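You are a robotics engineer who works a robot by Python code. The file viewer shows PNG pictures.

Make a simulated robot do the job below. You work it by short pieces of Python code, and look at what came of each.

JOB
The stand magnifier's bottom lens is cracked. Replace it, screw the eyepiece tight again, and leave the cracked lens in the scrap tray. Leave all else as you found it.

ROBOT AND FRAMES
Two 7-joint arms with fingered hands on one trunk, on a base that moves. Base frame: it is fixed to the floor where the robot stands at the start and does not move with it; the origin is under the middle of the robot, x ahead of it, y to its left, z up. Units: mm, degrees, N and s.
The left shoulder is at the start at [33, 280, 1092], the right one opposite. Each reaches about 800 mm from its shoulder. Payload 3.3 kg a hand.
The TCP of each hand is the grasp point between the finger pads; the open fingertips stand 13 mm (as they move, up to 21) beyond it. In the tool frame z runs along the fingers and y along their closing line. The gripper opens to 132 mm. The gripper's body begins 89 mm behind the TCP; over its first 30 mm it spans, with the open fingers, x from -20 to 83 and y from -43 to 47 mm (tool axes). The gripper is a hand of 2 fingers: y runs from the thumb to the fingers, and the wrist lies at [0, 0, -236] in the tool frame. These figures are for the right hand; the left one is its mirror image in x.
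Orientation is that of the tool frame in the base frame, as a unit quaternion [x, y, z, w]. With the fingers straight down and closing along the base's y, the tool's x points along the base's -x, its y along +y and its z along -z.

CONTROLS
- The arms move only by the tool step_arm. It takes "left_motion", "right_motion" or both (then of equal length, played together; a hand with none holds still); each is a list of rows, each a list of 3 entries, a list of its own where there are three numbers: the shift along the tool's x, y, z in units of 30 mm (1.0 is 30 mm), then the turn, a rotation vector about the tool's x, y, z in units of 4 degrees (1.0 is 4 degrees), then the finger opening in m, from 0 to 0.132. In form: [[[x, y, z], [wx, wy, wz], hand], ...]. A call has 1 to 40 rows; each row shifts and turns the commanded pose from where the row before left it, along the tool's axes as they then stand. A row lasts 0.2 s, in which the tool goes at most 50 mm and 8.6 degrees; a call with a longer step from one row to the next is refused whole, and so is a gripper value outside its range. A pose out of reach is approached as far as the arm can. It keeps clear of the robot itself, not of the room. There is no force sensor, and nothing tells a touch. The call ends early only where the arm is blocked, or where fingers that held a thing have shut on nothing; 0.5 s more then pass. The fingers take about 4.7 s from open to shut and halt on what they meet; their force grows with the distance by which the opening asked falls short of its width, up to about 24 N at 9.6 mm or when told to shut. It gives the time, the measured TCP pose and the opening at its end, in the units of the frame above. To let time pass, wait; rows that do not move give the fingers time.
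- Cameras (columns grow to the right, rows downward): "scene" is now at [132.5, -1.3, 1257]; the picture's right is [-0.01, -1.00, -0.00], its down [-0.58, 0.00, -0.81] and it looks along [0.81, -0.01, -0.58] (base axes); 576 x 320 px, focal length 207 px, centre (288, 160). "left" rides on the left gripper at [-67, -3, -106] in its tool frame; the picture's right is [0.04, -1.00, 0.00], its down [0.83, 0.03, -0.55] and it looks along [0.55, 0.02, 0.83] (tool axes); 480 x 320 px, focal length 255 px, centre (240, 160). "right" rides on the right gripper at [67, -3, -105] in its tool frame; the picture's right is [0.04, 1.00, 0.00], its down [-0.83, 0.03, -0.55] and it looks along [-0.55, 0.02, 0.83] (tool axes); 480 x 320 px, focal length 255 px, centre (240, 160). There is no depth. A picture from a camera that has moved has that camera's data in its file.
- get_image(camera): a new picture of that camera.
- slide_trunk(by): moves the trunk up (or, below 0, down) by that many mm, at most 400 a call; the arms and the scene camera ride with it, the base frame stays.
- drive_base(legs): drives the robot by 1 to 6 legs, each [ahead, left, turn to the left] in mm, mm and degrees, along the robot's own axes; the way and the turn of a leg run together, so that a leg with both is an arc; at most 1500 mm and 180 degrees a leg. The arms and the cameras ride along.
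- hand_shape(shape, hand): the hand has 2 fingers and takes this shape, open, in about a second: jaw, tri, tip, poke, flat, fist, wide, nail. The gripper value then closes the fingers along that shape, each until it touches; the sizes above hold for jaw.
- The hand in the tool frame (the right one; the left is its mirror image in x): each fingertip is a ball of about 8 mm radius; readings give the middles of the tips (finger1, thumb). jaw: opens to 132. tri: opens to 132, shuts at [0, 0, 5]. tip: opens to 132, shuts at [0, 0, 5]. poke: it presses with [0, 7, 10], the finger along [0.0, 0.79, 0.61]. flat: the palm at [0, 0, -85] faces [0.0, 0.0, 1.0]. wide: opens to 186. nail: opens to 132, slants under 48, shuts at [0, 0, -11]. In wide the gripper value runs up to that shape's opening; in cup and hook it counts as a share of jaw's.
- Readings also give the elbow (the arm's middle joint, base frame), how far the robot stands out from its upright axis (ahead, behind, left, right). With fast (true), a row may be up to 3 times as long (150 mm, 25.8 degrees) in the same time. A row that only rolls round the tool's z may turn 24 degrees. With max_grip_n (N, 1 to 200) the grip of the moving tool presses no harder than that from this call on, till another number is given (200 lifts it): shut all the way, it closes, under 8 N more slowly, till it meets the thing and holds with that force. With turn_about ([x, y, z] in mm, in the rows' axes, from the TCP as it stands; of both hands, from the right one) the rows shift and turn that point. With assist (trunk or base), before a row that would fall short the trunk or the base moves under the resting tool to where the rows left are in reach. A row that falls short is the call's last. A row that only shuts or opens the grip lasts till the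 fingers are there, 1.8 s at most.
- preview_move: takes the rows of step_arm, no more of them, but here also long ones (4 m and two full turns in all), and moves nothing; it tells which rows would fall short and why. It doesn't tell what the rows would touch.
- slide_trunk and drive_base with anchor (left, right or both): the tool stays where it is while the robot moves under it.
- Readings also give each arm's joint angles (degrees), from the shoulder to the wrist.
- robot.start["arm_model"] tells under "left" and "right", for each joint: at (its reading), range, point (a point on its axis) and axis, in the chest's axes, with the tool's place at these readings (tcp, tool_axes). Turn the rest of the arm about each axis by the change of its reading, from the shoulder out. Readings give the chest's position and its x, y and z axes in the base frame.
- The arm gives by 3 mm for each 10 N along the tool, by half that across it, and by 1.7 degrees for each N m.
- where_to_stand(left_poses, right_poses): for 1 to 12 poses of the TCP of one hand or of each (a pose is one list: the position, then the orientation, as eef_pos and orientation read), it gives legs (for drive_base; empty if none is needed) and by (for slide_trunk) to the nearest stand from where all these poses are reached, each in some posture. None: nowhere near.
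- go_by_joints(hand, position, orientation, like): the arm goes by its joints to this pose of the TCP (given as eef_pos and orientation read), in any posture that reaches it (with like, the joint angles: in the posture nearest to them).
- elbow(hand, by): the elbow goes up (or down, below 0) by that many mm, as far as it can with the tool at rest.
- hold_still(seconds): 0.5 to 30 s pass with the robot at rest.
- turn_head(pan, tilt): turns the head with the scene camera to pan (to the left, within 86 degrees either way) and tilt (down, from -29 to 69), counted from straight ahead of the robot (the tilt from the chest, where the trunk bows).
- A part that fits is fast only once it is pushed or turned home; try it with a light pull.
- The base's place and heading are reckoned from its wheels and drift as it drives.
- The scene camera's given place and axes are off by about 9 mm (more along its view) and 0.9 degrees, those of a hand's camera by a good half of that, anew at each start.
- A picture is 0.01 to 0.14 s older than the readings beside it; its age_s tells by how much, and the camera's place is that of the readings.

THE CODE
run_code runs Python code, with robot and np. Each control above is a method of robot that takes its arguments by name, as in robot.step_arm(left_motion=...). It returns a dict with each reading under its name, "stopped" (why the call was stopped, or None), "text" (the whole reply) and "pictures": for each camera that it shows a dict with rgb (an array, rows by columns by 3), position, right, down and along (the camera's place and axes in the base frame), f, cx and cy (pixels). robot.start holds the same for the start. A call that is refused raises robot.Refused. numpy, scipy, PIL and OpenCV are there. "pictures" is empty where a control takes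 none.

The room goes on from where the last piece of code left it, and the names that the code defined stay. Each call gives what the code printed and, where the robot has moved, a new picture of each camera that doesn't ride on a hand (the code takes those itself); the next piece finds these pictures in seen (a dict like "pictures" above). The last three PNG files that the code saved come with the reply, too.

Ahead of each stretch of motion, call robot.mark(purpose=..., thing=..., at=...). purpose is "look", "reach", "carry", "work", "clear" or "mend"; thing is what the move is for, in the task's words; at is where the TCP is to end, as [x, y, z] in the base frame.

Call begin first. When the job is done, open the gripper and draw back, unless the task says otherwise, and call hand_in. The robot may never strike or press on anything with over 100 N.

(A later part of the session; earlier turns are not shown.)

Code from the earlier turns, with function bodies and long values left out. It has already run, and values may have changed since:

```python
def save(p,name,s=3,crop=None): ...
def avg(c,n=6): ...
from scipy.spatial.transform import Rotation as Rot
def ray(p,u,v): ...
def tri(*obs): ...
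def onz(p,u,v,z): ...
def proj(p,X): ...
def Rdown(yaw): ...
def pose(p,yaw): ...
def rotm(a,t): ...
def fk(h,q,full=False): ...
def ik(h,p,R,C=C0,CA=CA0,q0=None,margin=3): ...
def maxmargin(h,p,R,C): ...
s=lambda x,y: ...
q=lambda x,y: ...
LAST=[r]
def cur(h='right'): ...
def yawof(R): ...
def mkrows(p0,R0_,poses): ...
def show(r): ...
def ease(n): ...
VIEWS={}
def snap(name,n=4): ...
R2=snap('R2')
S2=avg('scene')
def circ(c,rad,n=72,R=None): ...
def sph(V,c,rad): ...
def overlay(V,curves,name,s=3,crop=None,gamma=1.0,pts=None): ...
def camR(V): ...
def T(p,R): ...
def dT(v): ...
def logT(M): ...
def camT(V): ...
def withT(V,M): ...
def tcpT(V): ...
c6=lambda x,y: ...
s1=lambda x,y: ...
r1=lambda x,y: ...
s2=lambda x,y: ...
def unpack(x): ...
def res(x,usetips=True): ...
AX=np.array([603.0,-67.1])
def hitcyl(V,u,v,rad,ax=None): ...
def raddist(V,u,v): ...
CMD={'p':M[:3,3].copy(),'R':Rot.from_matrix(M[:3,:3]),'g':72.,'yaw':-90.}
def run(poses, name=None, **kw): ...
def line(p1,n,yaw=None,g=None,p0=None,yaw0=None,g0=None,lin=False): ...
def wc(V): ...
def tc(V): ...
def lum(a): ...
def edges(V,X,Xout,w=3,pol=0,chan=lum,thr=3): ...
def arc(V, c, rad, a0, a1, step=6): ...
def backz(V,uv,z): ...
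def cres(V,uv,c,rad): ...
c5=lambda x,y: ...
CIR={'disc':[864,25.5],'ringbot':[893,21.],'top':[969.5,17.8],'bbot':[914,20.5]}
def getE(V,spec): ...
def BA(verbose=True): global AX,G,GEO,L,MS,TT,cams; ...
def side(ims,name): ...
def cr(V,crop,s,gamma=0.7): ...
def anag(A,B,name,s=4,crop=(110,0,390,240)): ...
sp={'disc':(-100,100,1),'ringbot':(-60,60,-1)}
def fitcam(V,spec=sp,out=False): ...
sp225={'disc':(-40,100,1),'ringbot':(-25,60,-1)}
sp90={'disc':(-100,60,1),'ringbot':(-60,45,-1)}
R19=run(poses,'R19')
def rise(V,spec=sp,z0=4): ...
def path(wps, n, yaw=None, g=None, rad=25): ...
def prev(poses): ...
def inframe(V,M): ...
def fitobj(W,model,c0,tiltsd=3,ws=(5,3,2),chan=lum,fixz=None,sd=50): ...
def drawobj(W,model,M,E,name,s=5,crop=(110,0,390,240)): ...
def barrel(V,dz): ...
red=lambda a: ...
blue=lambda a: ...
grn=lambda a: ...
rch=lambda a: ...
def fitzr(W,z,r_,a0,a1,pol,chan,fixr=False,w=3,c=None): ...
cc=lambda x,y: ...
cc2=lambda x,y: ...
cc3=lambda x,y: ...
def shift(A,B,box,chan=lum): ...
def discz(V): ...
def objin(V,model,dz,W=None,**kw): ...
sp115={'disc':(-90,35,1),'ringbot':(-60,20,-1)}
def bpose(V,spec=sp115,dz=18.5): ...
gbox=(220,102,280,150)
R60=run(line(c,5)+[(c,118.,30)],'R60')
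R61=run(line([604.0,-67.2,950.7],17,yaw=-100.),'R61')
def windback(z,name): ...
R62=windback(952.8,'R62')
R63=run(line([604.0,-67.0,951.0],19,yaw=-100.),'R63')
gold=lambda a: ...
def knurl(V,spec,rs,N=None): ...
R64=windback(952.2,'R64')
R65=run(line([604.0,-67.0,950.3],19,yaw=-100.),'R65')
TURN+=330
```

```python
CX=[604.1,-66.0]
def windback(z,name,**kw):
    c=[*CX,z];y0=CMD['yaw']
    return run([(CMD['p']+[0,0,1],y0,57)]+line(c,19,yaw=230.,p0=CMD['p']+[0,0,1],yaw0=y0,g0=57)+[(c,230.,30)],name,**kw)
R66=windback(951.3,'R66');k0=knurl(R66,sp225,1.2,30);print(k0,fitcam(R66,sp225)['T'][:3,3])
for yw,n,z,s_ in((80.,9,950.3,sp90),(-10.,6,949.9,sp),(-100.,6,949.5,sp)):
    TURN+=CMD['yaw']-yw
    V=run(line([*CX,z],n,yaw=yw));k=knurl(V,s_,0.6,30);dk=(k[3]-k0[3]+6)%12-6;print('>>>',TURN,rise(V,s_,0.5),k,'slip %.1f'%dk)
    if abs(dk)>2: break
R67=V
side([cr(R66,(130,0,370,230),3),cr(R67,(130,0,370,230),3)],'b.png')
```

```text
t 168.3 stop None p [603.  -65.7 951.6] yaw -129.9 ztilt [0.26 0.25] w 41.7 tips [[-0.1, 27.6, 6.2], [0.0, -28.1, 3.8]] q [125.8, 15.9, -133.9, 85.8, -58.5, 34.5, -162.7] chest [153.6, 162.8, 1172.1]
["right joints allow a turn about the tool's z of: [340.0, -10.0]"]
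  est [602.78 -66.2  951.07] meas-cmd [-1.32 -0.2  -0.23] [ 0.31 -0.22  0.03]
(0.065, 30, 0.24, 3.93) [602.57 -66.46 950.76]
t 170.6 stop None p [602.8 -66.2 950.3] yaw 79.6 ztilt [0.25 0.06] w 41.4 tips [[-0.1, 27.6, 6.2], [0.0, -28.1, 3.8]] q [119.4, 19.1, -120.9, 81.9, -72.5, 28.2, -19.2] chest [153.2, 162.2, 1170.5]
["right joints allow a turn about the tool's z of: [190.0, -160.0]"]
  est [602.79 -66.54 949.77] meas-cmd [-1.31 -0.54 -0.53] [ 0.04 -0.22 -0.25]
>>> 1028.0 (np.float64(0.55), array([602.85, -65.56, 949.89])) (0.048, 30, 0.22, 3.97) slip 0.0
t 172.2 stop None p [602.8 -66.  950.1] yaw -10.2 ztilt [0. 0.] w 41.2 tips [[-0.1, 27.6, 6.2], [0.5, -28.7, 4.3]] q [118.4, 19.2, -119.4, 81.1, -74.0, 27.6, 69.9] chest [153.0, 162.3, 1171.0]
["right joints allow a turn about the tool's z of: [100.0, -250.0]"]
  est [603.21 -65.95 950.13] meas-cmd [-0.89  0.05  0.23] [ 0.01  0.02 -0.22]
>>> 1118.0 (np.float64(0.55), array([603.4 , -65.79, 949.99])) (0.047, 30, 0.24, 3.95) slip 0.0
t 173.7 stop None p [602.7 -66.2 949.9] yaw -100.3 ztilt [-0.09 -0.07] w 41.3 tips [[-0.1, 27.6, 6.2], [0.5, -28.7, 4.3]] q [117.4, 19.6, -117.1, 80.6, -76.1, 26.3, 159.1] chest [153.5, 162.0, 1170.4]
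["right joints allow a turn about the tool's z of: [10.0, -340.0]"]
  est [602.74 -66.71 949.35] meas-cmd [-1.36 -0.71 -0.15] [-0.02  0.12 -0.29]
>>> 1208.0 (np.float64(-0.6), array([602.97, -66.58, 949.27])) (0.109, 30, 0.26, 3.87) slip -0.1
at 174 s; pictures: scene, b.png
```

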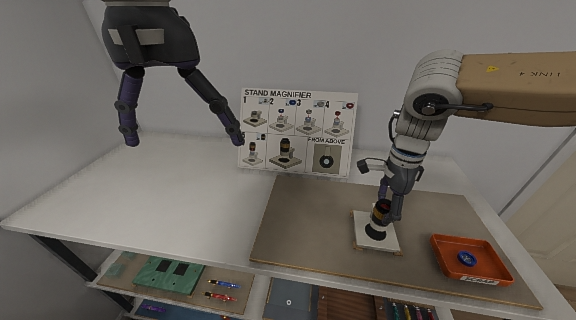

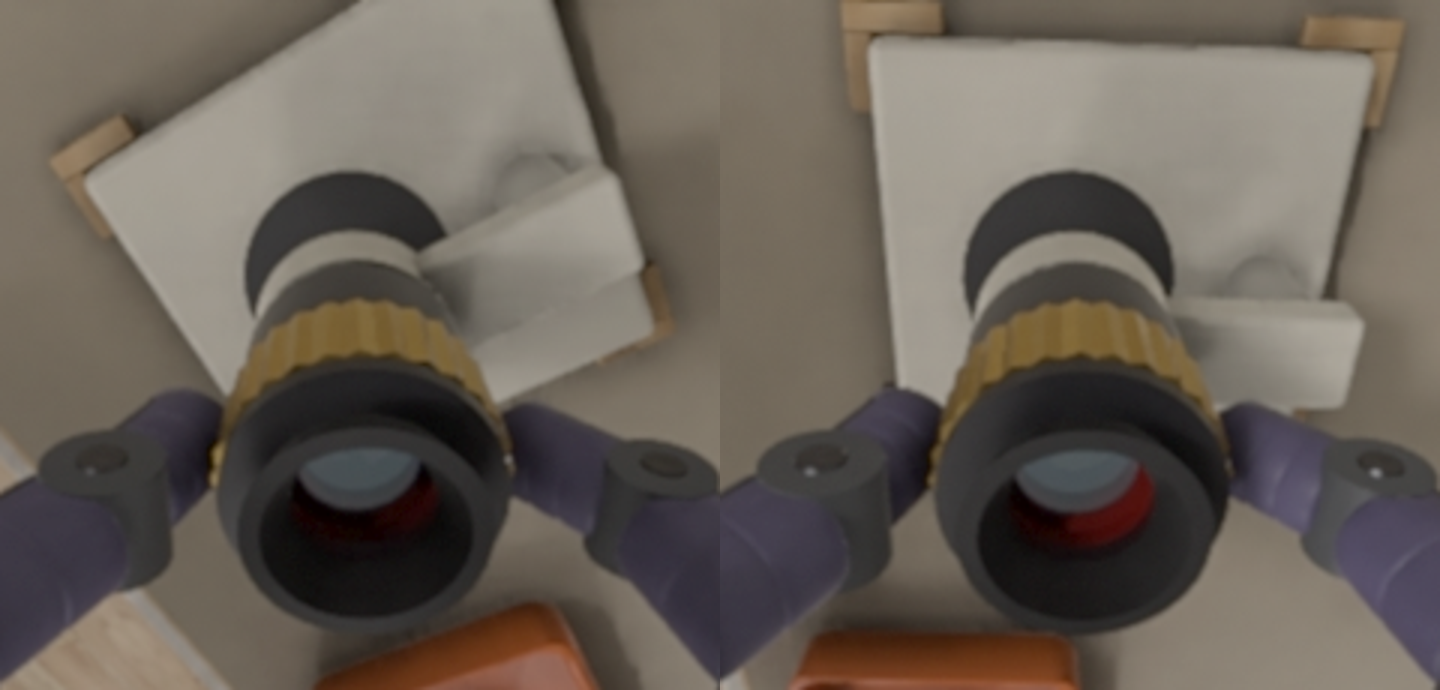

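```python
def getE(V,spec):
    out={}
    for k,(a0,a1,pol) in spec.items():
        z,rad=CIR[k];e=edges(V,*arc(V,[*AX,z],rad,a0,a1),pol=pol,w=3.5)
        if len(e):
            X,_=backz(V,e,z);d=X[:,:2]-AX;a=np.degrees(np.arctan2(d[:,1],d[:,0]));e=e[np.abs(a+9.6)>35]
        if len(e)>4: out[k]=e
    return out
R68=windback(950.8,'R68',max_grip_n=20);k0=knurl(R68,sp,0.2,30);print(k0,fitcam(R68,sp)['T'][:3,3])
for i in range(11):
    TURN+=30
    V=run(line([*CX,950.2-0.08*i],3,yaw=CMD['yaw']-30));k=knurl(V,sp,0.1,30);dk=(k[3]-k0[3]+6)%12-6
    lag=(yawof(Rot.from_matrix(tcpT(V)[:3,:3]))-CMD['yaw']+180)%360-180
    print('>>>',TURN,rise(V,sp,0),k,'slip %.1f lag %.2f'%(dk,lag))
    if abs(dk)>1.5 or lag>0.6 or LAST[-1]['stopped']: break
R69=V
side([cr(R68,(130,0,370,230),3),cr(R69,(130,0,370,230),3)],'b.png')
```

```text
t 179.8 stop None p [602.9 -67.2 949.5] yaw -129.9 ztilt [0.01 0.26] w 41.0 tips [[-0.1, 27.6, 6.2], [-0.9, -27.5, 4.6]] q [125.1, 16.1, -132.9, 85.2, -59.7, 34.1, -163.4] chest [153.3, 162.4, 1170.8]
["right joints allow a turn about the tool's z of: [340.0, -10.0]"]
  est [602.8  -67.52 949.43] meas-cmd [-1.3  -1.52 -1.37] [0.22 0.02 0.1 ]
(0.075, 30, 0.24, -3.02) [602.84 -66.4  948.91]
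t 180.8 stop None p [602.9 -67.1 949.5] yaw -160.1 ztilt [0.19 0.27] w 40.7 tips [[-0.1, 27.6, 6.2], [-0.9, -27.5, 4.6]] q [122.6, 17.8, -127.3, 84.1, -65.7, 31.4, -136.1] chest [154.6, 162.5, 1171.6]
["right joints allow a turn about the tool's z of: [310.0, -40.0]"]
  est [602.89 -66.96 949.78] meas-cmd [-1.21 -0.96 -0.42] [ 0.28 -0.09  0.01]
>>> 1238.0 (np.float64(-0.82), array([602.21, -66.28, 947.7 ])) (0.09, 30, 0.2, -2.92) slip 0.1 lag 0.01
t 181.8 stop None p [603.1 -67.1 949.4] yaw 170.0 ztilt [0.12 0.1 ] w 40.7 tips [[-0.1, 27.6, 6.2], [-0.9, -27.5, 4.6]] q [119.8, 18.7, -122.0, 82.1, -71.4, 28.9, -109.0] chest [154.4, 162.5, 1171.6]
["right joints allow a turn about the tool's z of: [280.0, -70.0]"]
  est [603.31 -67.18 949.33] meas-cmd [-0.79 -1.18 -0.79] [ 0.1  -0.04  0.03]
>>> 1268.0 (np.float64(0.29), array([602.51, -65.95, 949.01])) (0.114, 30, 0.2, -2.67) slip 0.3 lag 0.03
t 182.9 stop None p [603.2 -67.3 949.3] yaw 139.9 ztilt [-0.07  0.15] w 40.7 tips [[-0.1, 27.6, 6.2], [-0.9, -27.5, 4.6]] q [118.0, 19.5, -118.7, 81.3, -74.4, 26.9, -80.2] chest [152.8, 162.0, 1173.3]
["right joints allow a turn about the tool's z of: [250.0, -100.0]"]
  est [603.12 -66.73 949.18] meas-cmd [-0.98 -0.73 -0.86] [ 0.15  0.01 -0.14]
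>>> 1298.0 (np.float64(-3.09), array([602.86, -65.88, 948.71])) (0.071, 30, 0.23, -2.77) slip 0.2 lag -0.14
t 183.8 stop None p [603.1 -67.5 949.2] yaw 110.0 ztilt [0.16 0.03] w 40.4 tips [[-0.1, 27.6, 6.2], [-0.9, -27.5, 4.6]] q [119.6, 18.9, -121.6, 82.2, -71.8, 28.5, -49.0] chest [153.7, 162.7, 1170.6]
["right joints allow a turn about the tool's z of: [220.0, -130.0]"]
  est [603.03 -66.95 949.38] meas-cmd [-1.07 -0.95 -0.58] [ 0.02 -0.14 -0.04]
>>> 1328.0 (np.float64(0.18), array([602.94, -66.04, 949.24])) (0.056, 30, 0.24, -2.89) slip 0.1 lag -0.04
t 184.9 stop None p [603.1 -67.7 949.2] yaw 80.0 ztilt [-0.16  0.01] w 40.4 tips [[-0.1, 27.6, 6.2], [-0.9, -27.5, 4.6]] q [118.6, 19.1, -120.2, 81.2, -73.3, 27.9, -20.1] chest [153.8, 162.5, 1172.3]
["right joints allow a turn about the tool's z of: [190.0, -160.0]"]
  est [603.18 -67.21 949.29] meas-cmd [-0.92 -1.21 -0.59] [0.05 0.14 0.07]
>>> 1358.0 (np.float64(-0.01), array([603.17, -66.16, 949.05])) (0.055, 30, 0.23, -2.64) slip 0.4 lag 0.07
t 185.9 stop None p [603.1 -67.7 949.7] yaw 49.8 ztilt [0.01 0.26] w 40.0 tips [[-0.1, 27.6, 6.2], [-0.9, -27.5, 4.6]] q [118.3, 19.3, -119.5, 81.1, -73.8, 27.6, 9.8] chest [153.6, 162.5, 1172.3]
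["right joints allow a turn about the tool's z of: [160.0, -190.0]"]
  est [602.57 -67.01 949.76] meas-cmd [-1.53 -1.01 -0.04] [ 0.23  0.04 -0.14]
>>> 1388.0 (np.float64(-0.07), array([603.17, -66.35, 949.33])) (0.093, 30, 0.2, -2.94) slip 0.1 lag -0.14
t 186.8 stop None p [602.8 -67.6 949.8] yaw 20.0 ztilt [-0.11 -0.02] w 39.8 tips [[-0.1, 27.6, 6.2], [-0.9, -27.5, 4.6]] q [119.1, 18.9, -120.9, 81.6, -72.6, 28.4, 40.4] chest [153.7, 162.4, 1171.9]
["right joints allow a turn about the tool's z of: [130.0, -220.0]"]
  est [602.33 -67.04 949.87] meas-cmd [-1.77 -1.04  0.15] [0.01 0.05 0.06]
>>> 1418.0 (np.float64(-0.06), array([603.07, -66.27, 949.53])) (0.06, 30, 0.23, -2.62) slip 0.4 lag 0.06
t 187.7 stop None p [603.8 -66.6 948.1] yaw -9.9 ztilt [ 0.11 -0.01] w 39.8 tips [[-0.1, 27.6, 6.2], [-0.3, -28.4, 5.1]] q [119.2, 18.9, -121.2, 81.9, -72.1, 28.3, 70.5] chest [153.7, 162.7, 1172.4]
["right joints allow a turn about the tool's z of: [100.0, -250.0]"]
  est [603.45 -65.87 949.4 ] meas-cmd [-0.65  0.13 -0.24] [-0.01 -0.1   0.19]
>>> 1448.0 (np.float64(-0.36), array([602.95, -66.3 , 949.11])) (0.07, 30, 0.24, 1.18) slip 4.2 lag 0.19
at 188 s; pictures: scene, b.png
```

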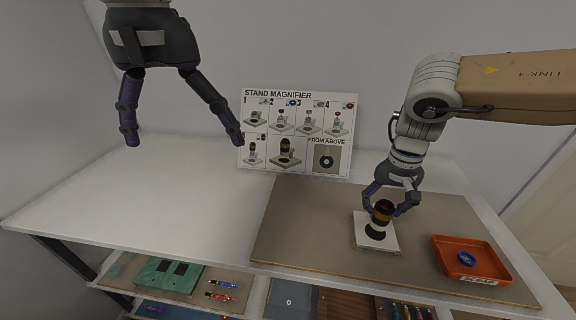

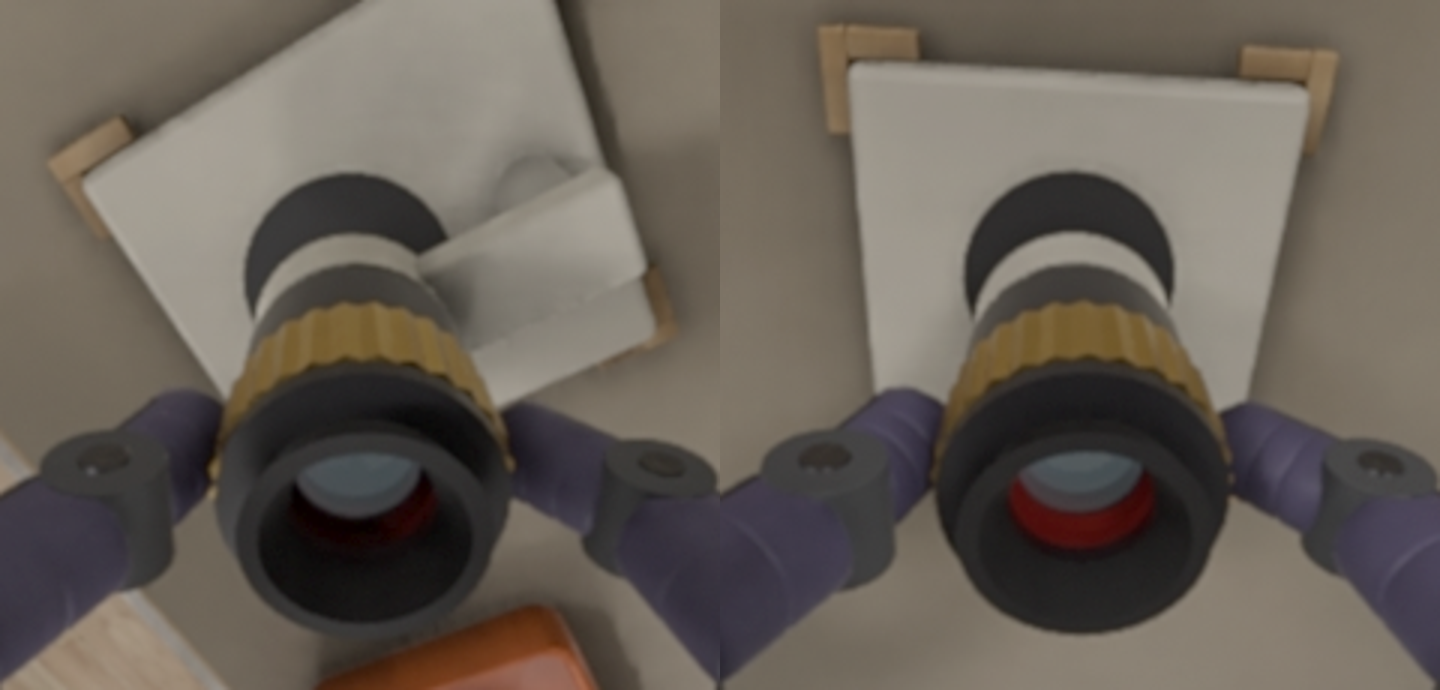

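```python
kp=knurl(R69,sp,0,30)[3]
for i in range(2):
    V=run(line(CMD['p'],3,yaw=CMD['yaw']-8));k=knurl(V,sp,0,30);dk=(k[3]-kp+2)%12-2;kp=k[3]
    lag=(yawof(Rot.from_matrix(tcpT(V)[:3,:3]))-CMD['yaw']+180)%360-180
    print('>>>',rise(V,sp,0),k,'slip %.1f of 8, lag %.2f'%(dk,lag))
    if dk>7 or LAST[-1]['stopped']: break
R70=V
side([cr(R69,(130,0,370,230),3),cr(R70,(130,0,370,230),3)],'b.png')
```

```text
t 188.5 stop None p [603.9 -66.9 948.3] yaw -17.2 ztilt [-0.1   0.13] w 39.5 tips [[-0.1, 27.6, 6.2], [-0.1, -28.0, 5.1]] q [118.4, 19.3, -119.7, 81.2, -73.7, 27.7, 77.1] chest [153.8, 162.9, 1172.4]
["right joints allow a turn about the tool's z of: [100.0, -260.0]"]
  est [603.22 -67.1  948.83] meas-cmd [-0.88 -1.1  -0.81] [0.1  0.11 0.68]
>>> (np.float64(-0.58), array([603.17, -66.56, 948.97])) (0.071, 30, 0.22, 5.94) slip 4.8 of 8, lag 0.68
t 189.4 stop None p [603.4 -66.7 948.5] yaw -25.2 ztilt [0.05 0.22] w 39.6 tips [[-0.1, 27.6, 6.2], [0.5, -28.0, 5.1]] q [119.8, 19.0, -121.9, 82.4, -71.3, 28.7, 86.3] chest [153.5, 162.7, 1171.9]
["right joints allow a turn about the tool's z of: [90.0, -270.0]"]
  est [602.44 -66.39 949.16] meas-cmd [-1.66 -0.39 -0.48] [ 0.22 -0.08  0.86]
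>>> (np.float64(-0.54), array([602.67, -66.48, 949.18])) (0.07, 30, 0.23, 1.87) slip 7.9 of 8, lag 0.86
at 189 s; pictures: scene, b.png
```

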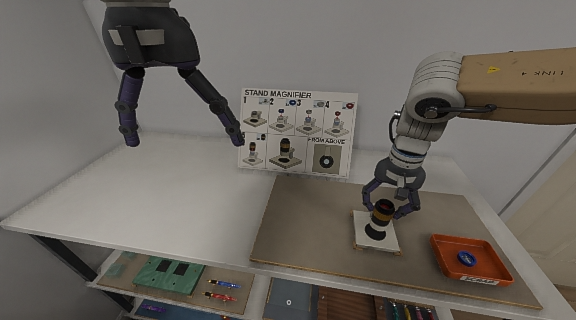

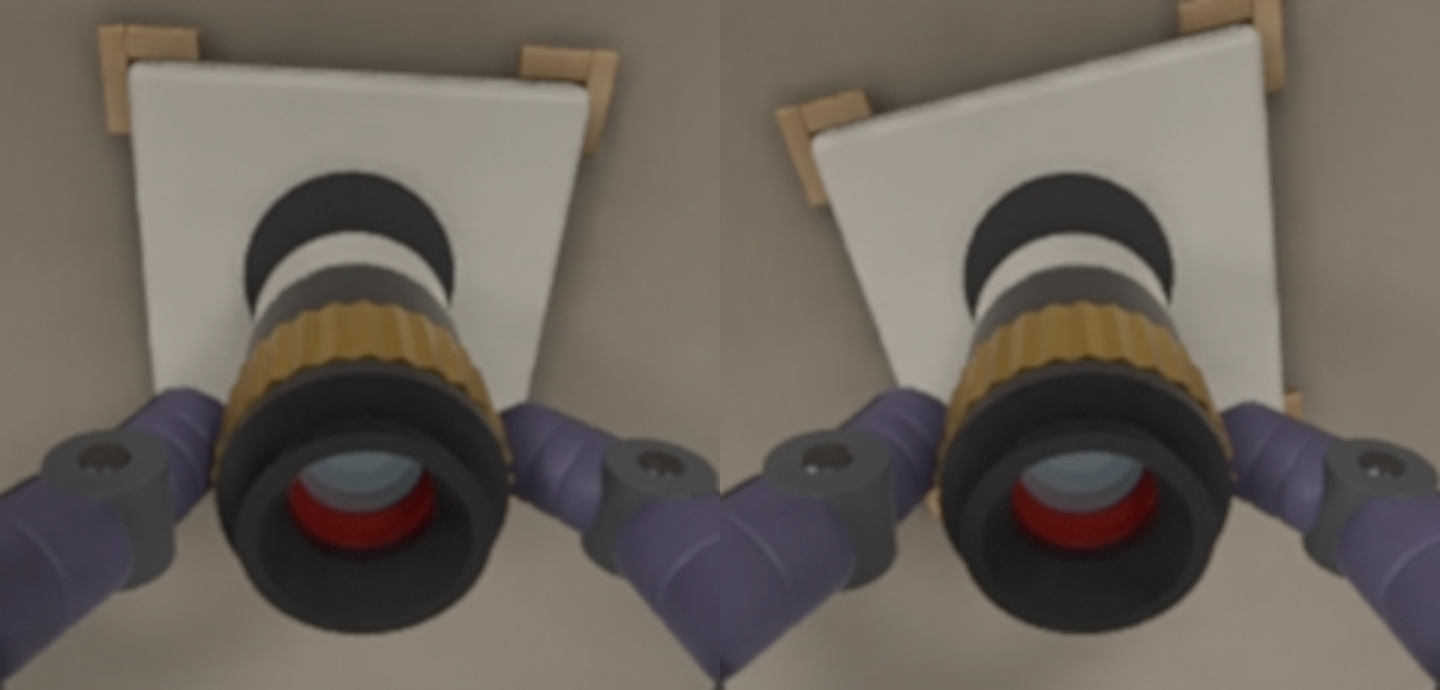

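```python
z0=fitcam(R70)['T'][2,3]
robot.mark(purpose='work',thing='eyepiece (light pull to check)',at=[602.8,-66.3,950])
R71=run(line(CMD['p']+[0,0,3],2),'R71');rs=rise(R71,sp,0);print(rs,rs[1][2]-z0)
if rs[0]<0.3:
    robot.mark(purpose='clear',thing='eyepiece',at=[520,-130,1080])
    c=CMD['p']+[0,0,-2];y=CMD['yaw']
    R72=run([(c,y,62)]+line([c[0],c[1],1014],5,p0=c,g0=62,g=75),'R72');print(rise(R72,sp,0),rise(R2,sp,0))
    R73=run(path([[490,-110,1100]],8,yaw=0.,g=100),'R73')
    S12=avg('scene',8)
    side([cr(R2,(205,30,325,160),6),cr(R72,(190,30,310,160),6)],'a.png');save(R73,'b.png',3)
    side([cr(S2,(295,180,525,310),3),cr(S12,(295,180,525,310),4)],'c.png')
```

```text
t 190.0 stop None p [602.5 -66.5 950.4] yaw -25.5 ztilt [-0.2   0.16] w 39.5 tips [[-0.1, 27.6, 6.2], [0.5, -28.0, 5.1]] q [119.8, 19.0, -121.8, 82.4, -71.5, 28.8, 86.7] chest [153.9, 162.9, 1171.8]
["right joints allow a turn about the tool's z of: [90.0, -270.0]"]
  est [602.35 -66.24 950.28] meas-cmd [-1.75 -0.24 -2.36] [0.15 0.09 0.42]
(np.float64(-0.37), array([602.12, -66.25, 949.87])) 0.689701376723292
t 191.5 stop None p [ 601.9  -64.2 1014.8] yaw -26.0 ztilt [0.14 0.09] w 74.7 tips [[0.7, 44.6, 6.2], [-0.5, -46.2, 5.3]] q [129.1, 15.7, -125.3, 78.7, -74.1, 39.2, 83.8] chest [153.3, 162.8, 1171.2]
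["right joints allow a turn about the tool's z of: [90.0, -270.0]"]
  est [ 602.49  -65.05 1015.28] meas-cmd [-1.61  0.95  1.28] [ 0.1  -0.17 -0.08]
(np.float64(0.17), array([ 602.03,  -65.03, 1015.38])) (np.float64(0.67), array([ 591.89,  -63.64, 1013.34]))
t 193.6 stop None p [ 488.9 -111.1 1100.1] yaw 0.1 ztilt [ 0.23 -0.11] w 99.8 tips [[-0.2, 58.3, 6.4], [-0.3, -58.2, 5.6]] q [154.2, 30.1, -126.9, 108.5, -75.1, 48.3, 67.3] chest [153.2, 162.9, 1172.4]
["right joints allow a turn about the tool's z of: [100.0, -240.0]"]
  est [ 489.25 -110.37 1099.99] meas-cmd [-0.75 -0.37 -0.01] [-0.1  -0.28  0.11]
at 194 s; pictures: scene, a.png, b.png, c.png
```

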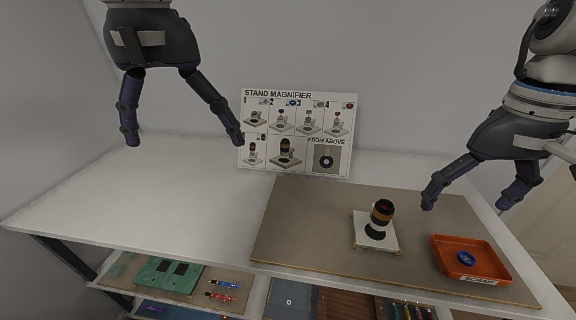

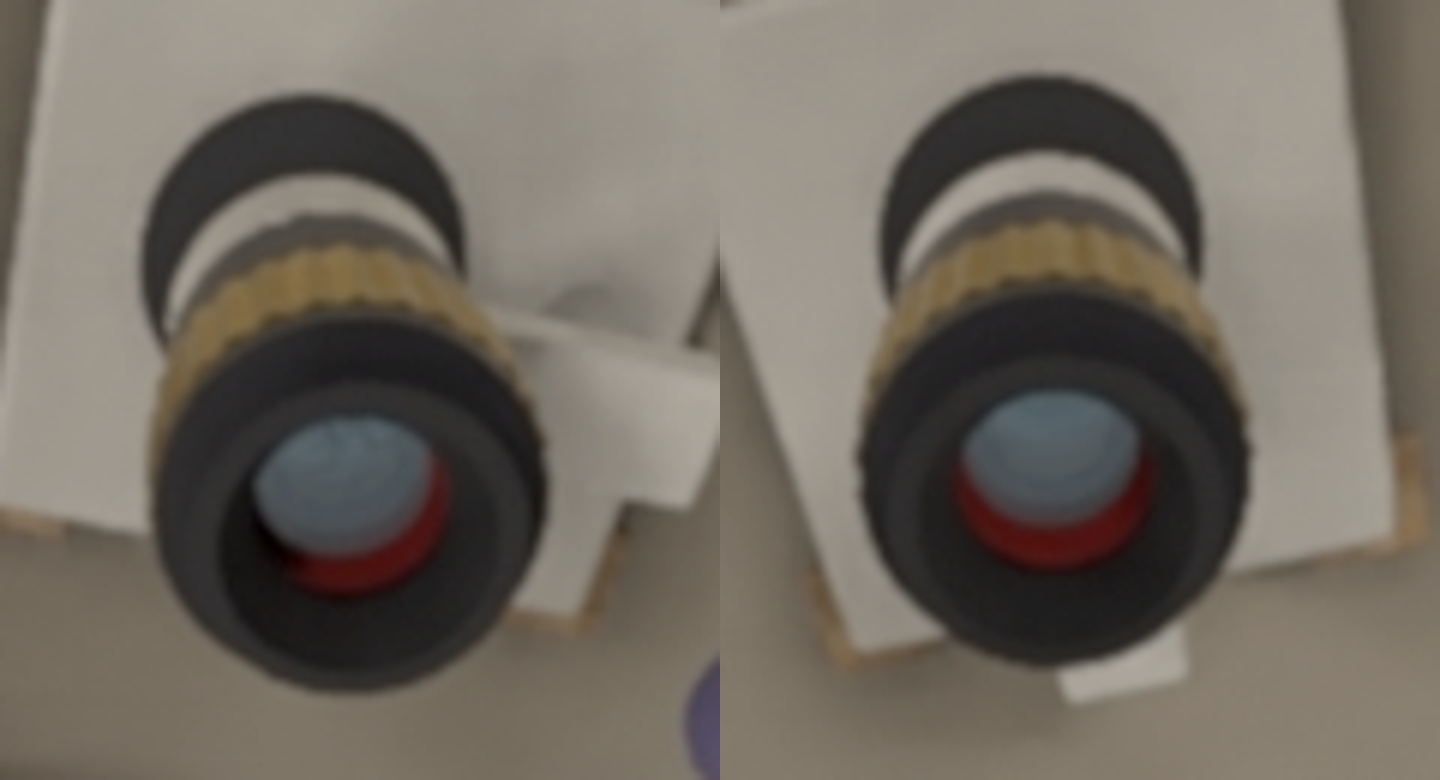

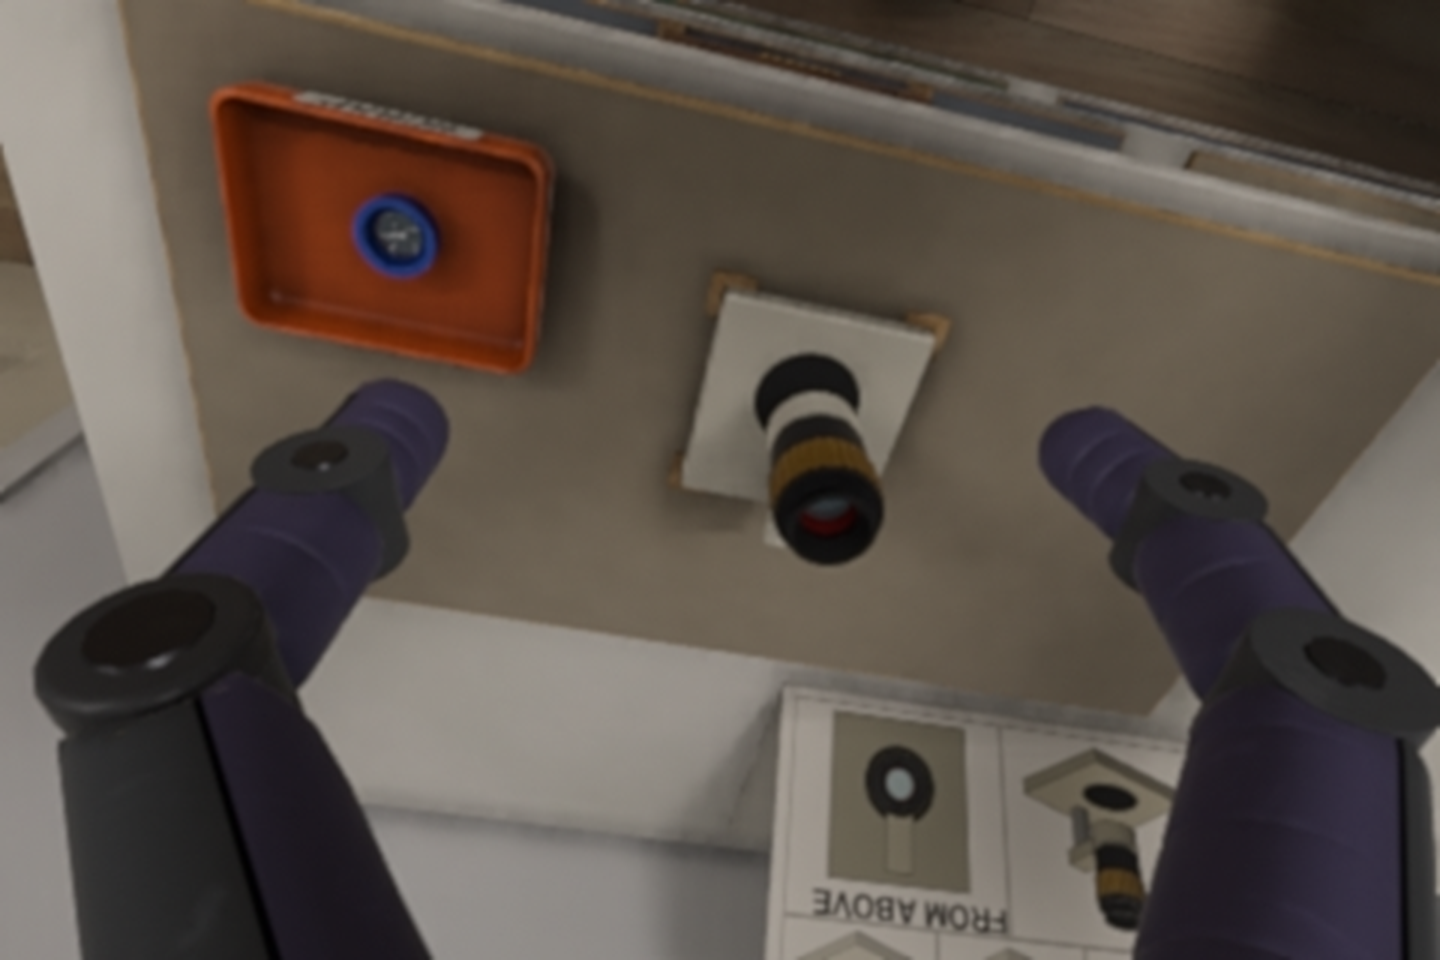

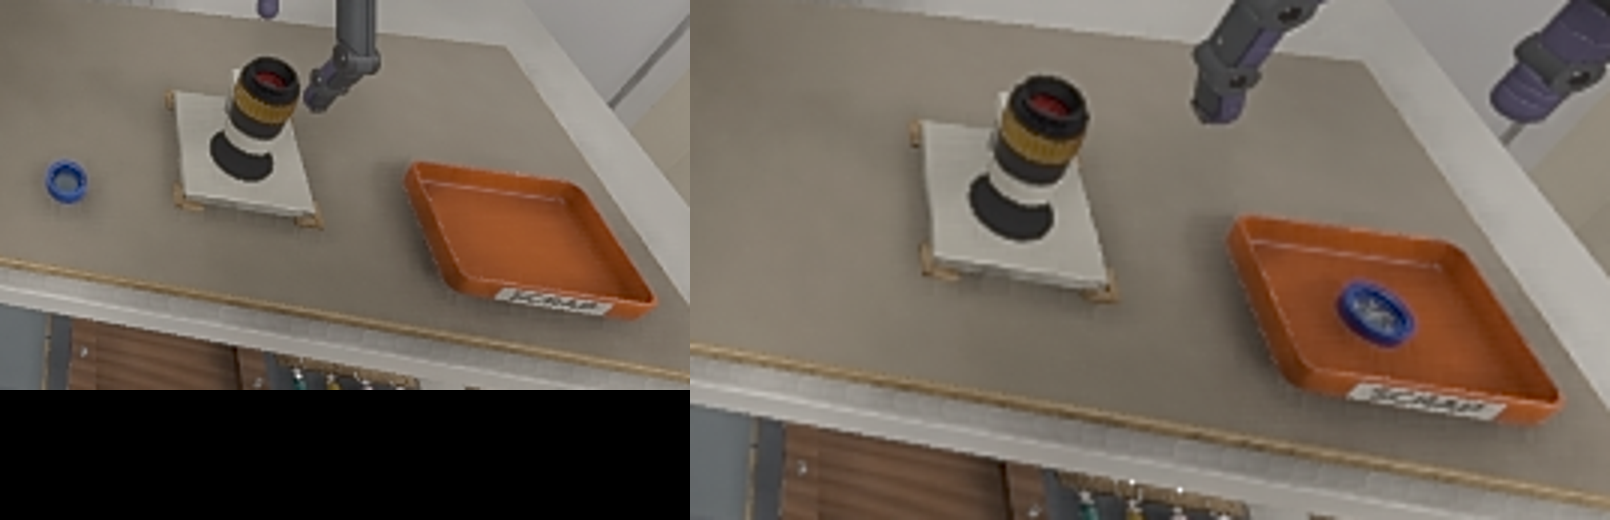

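Request:
hand_in()

```text
Handed in.
```

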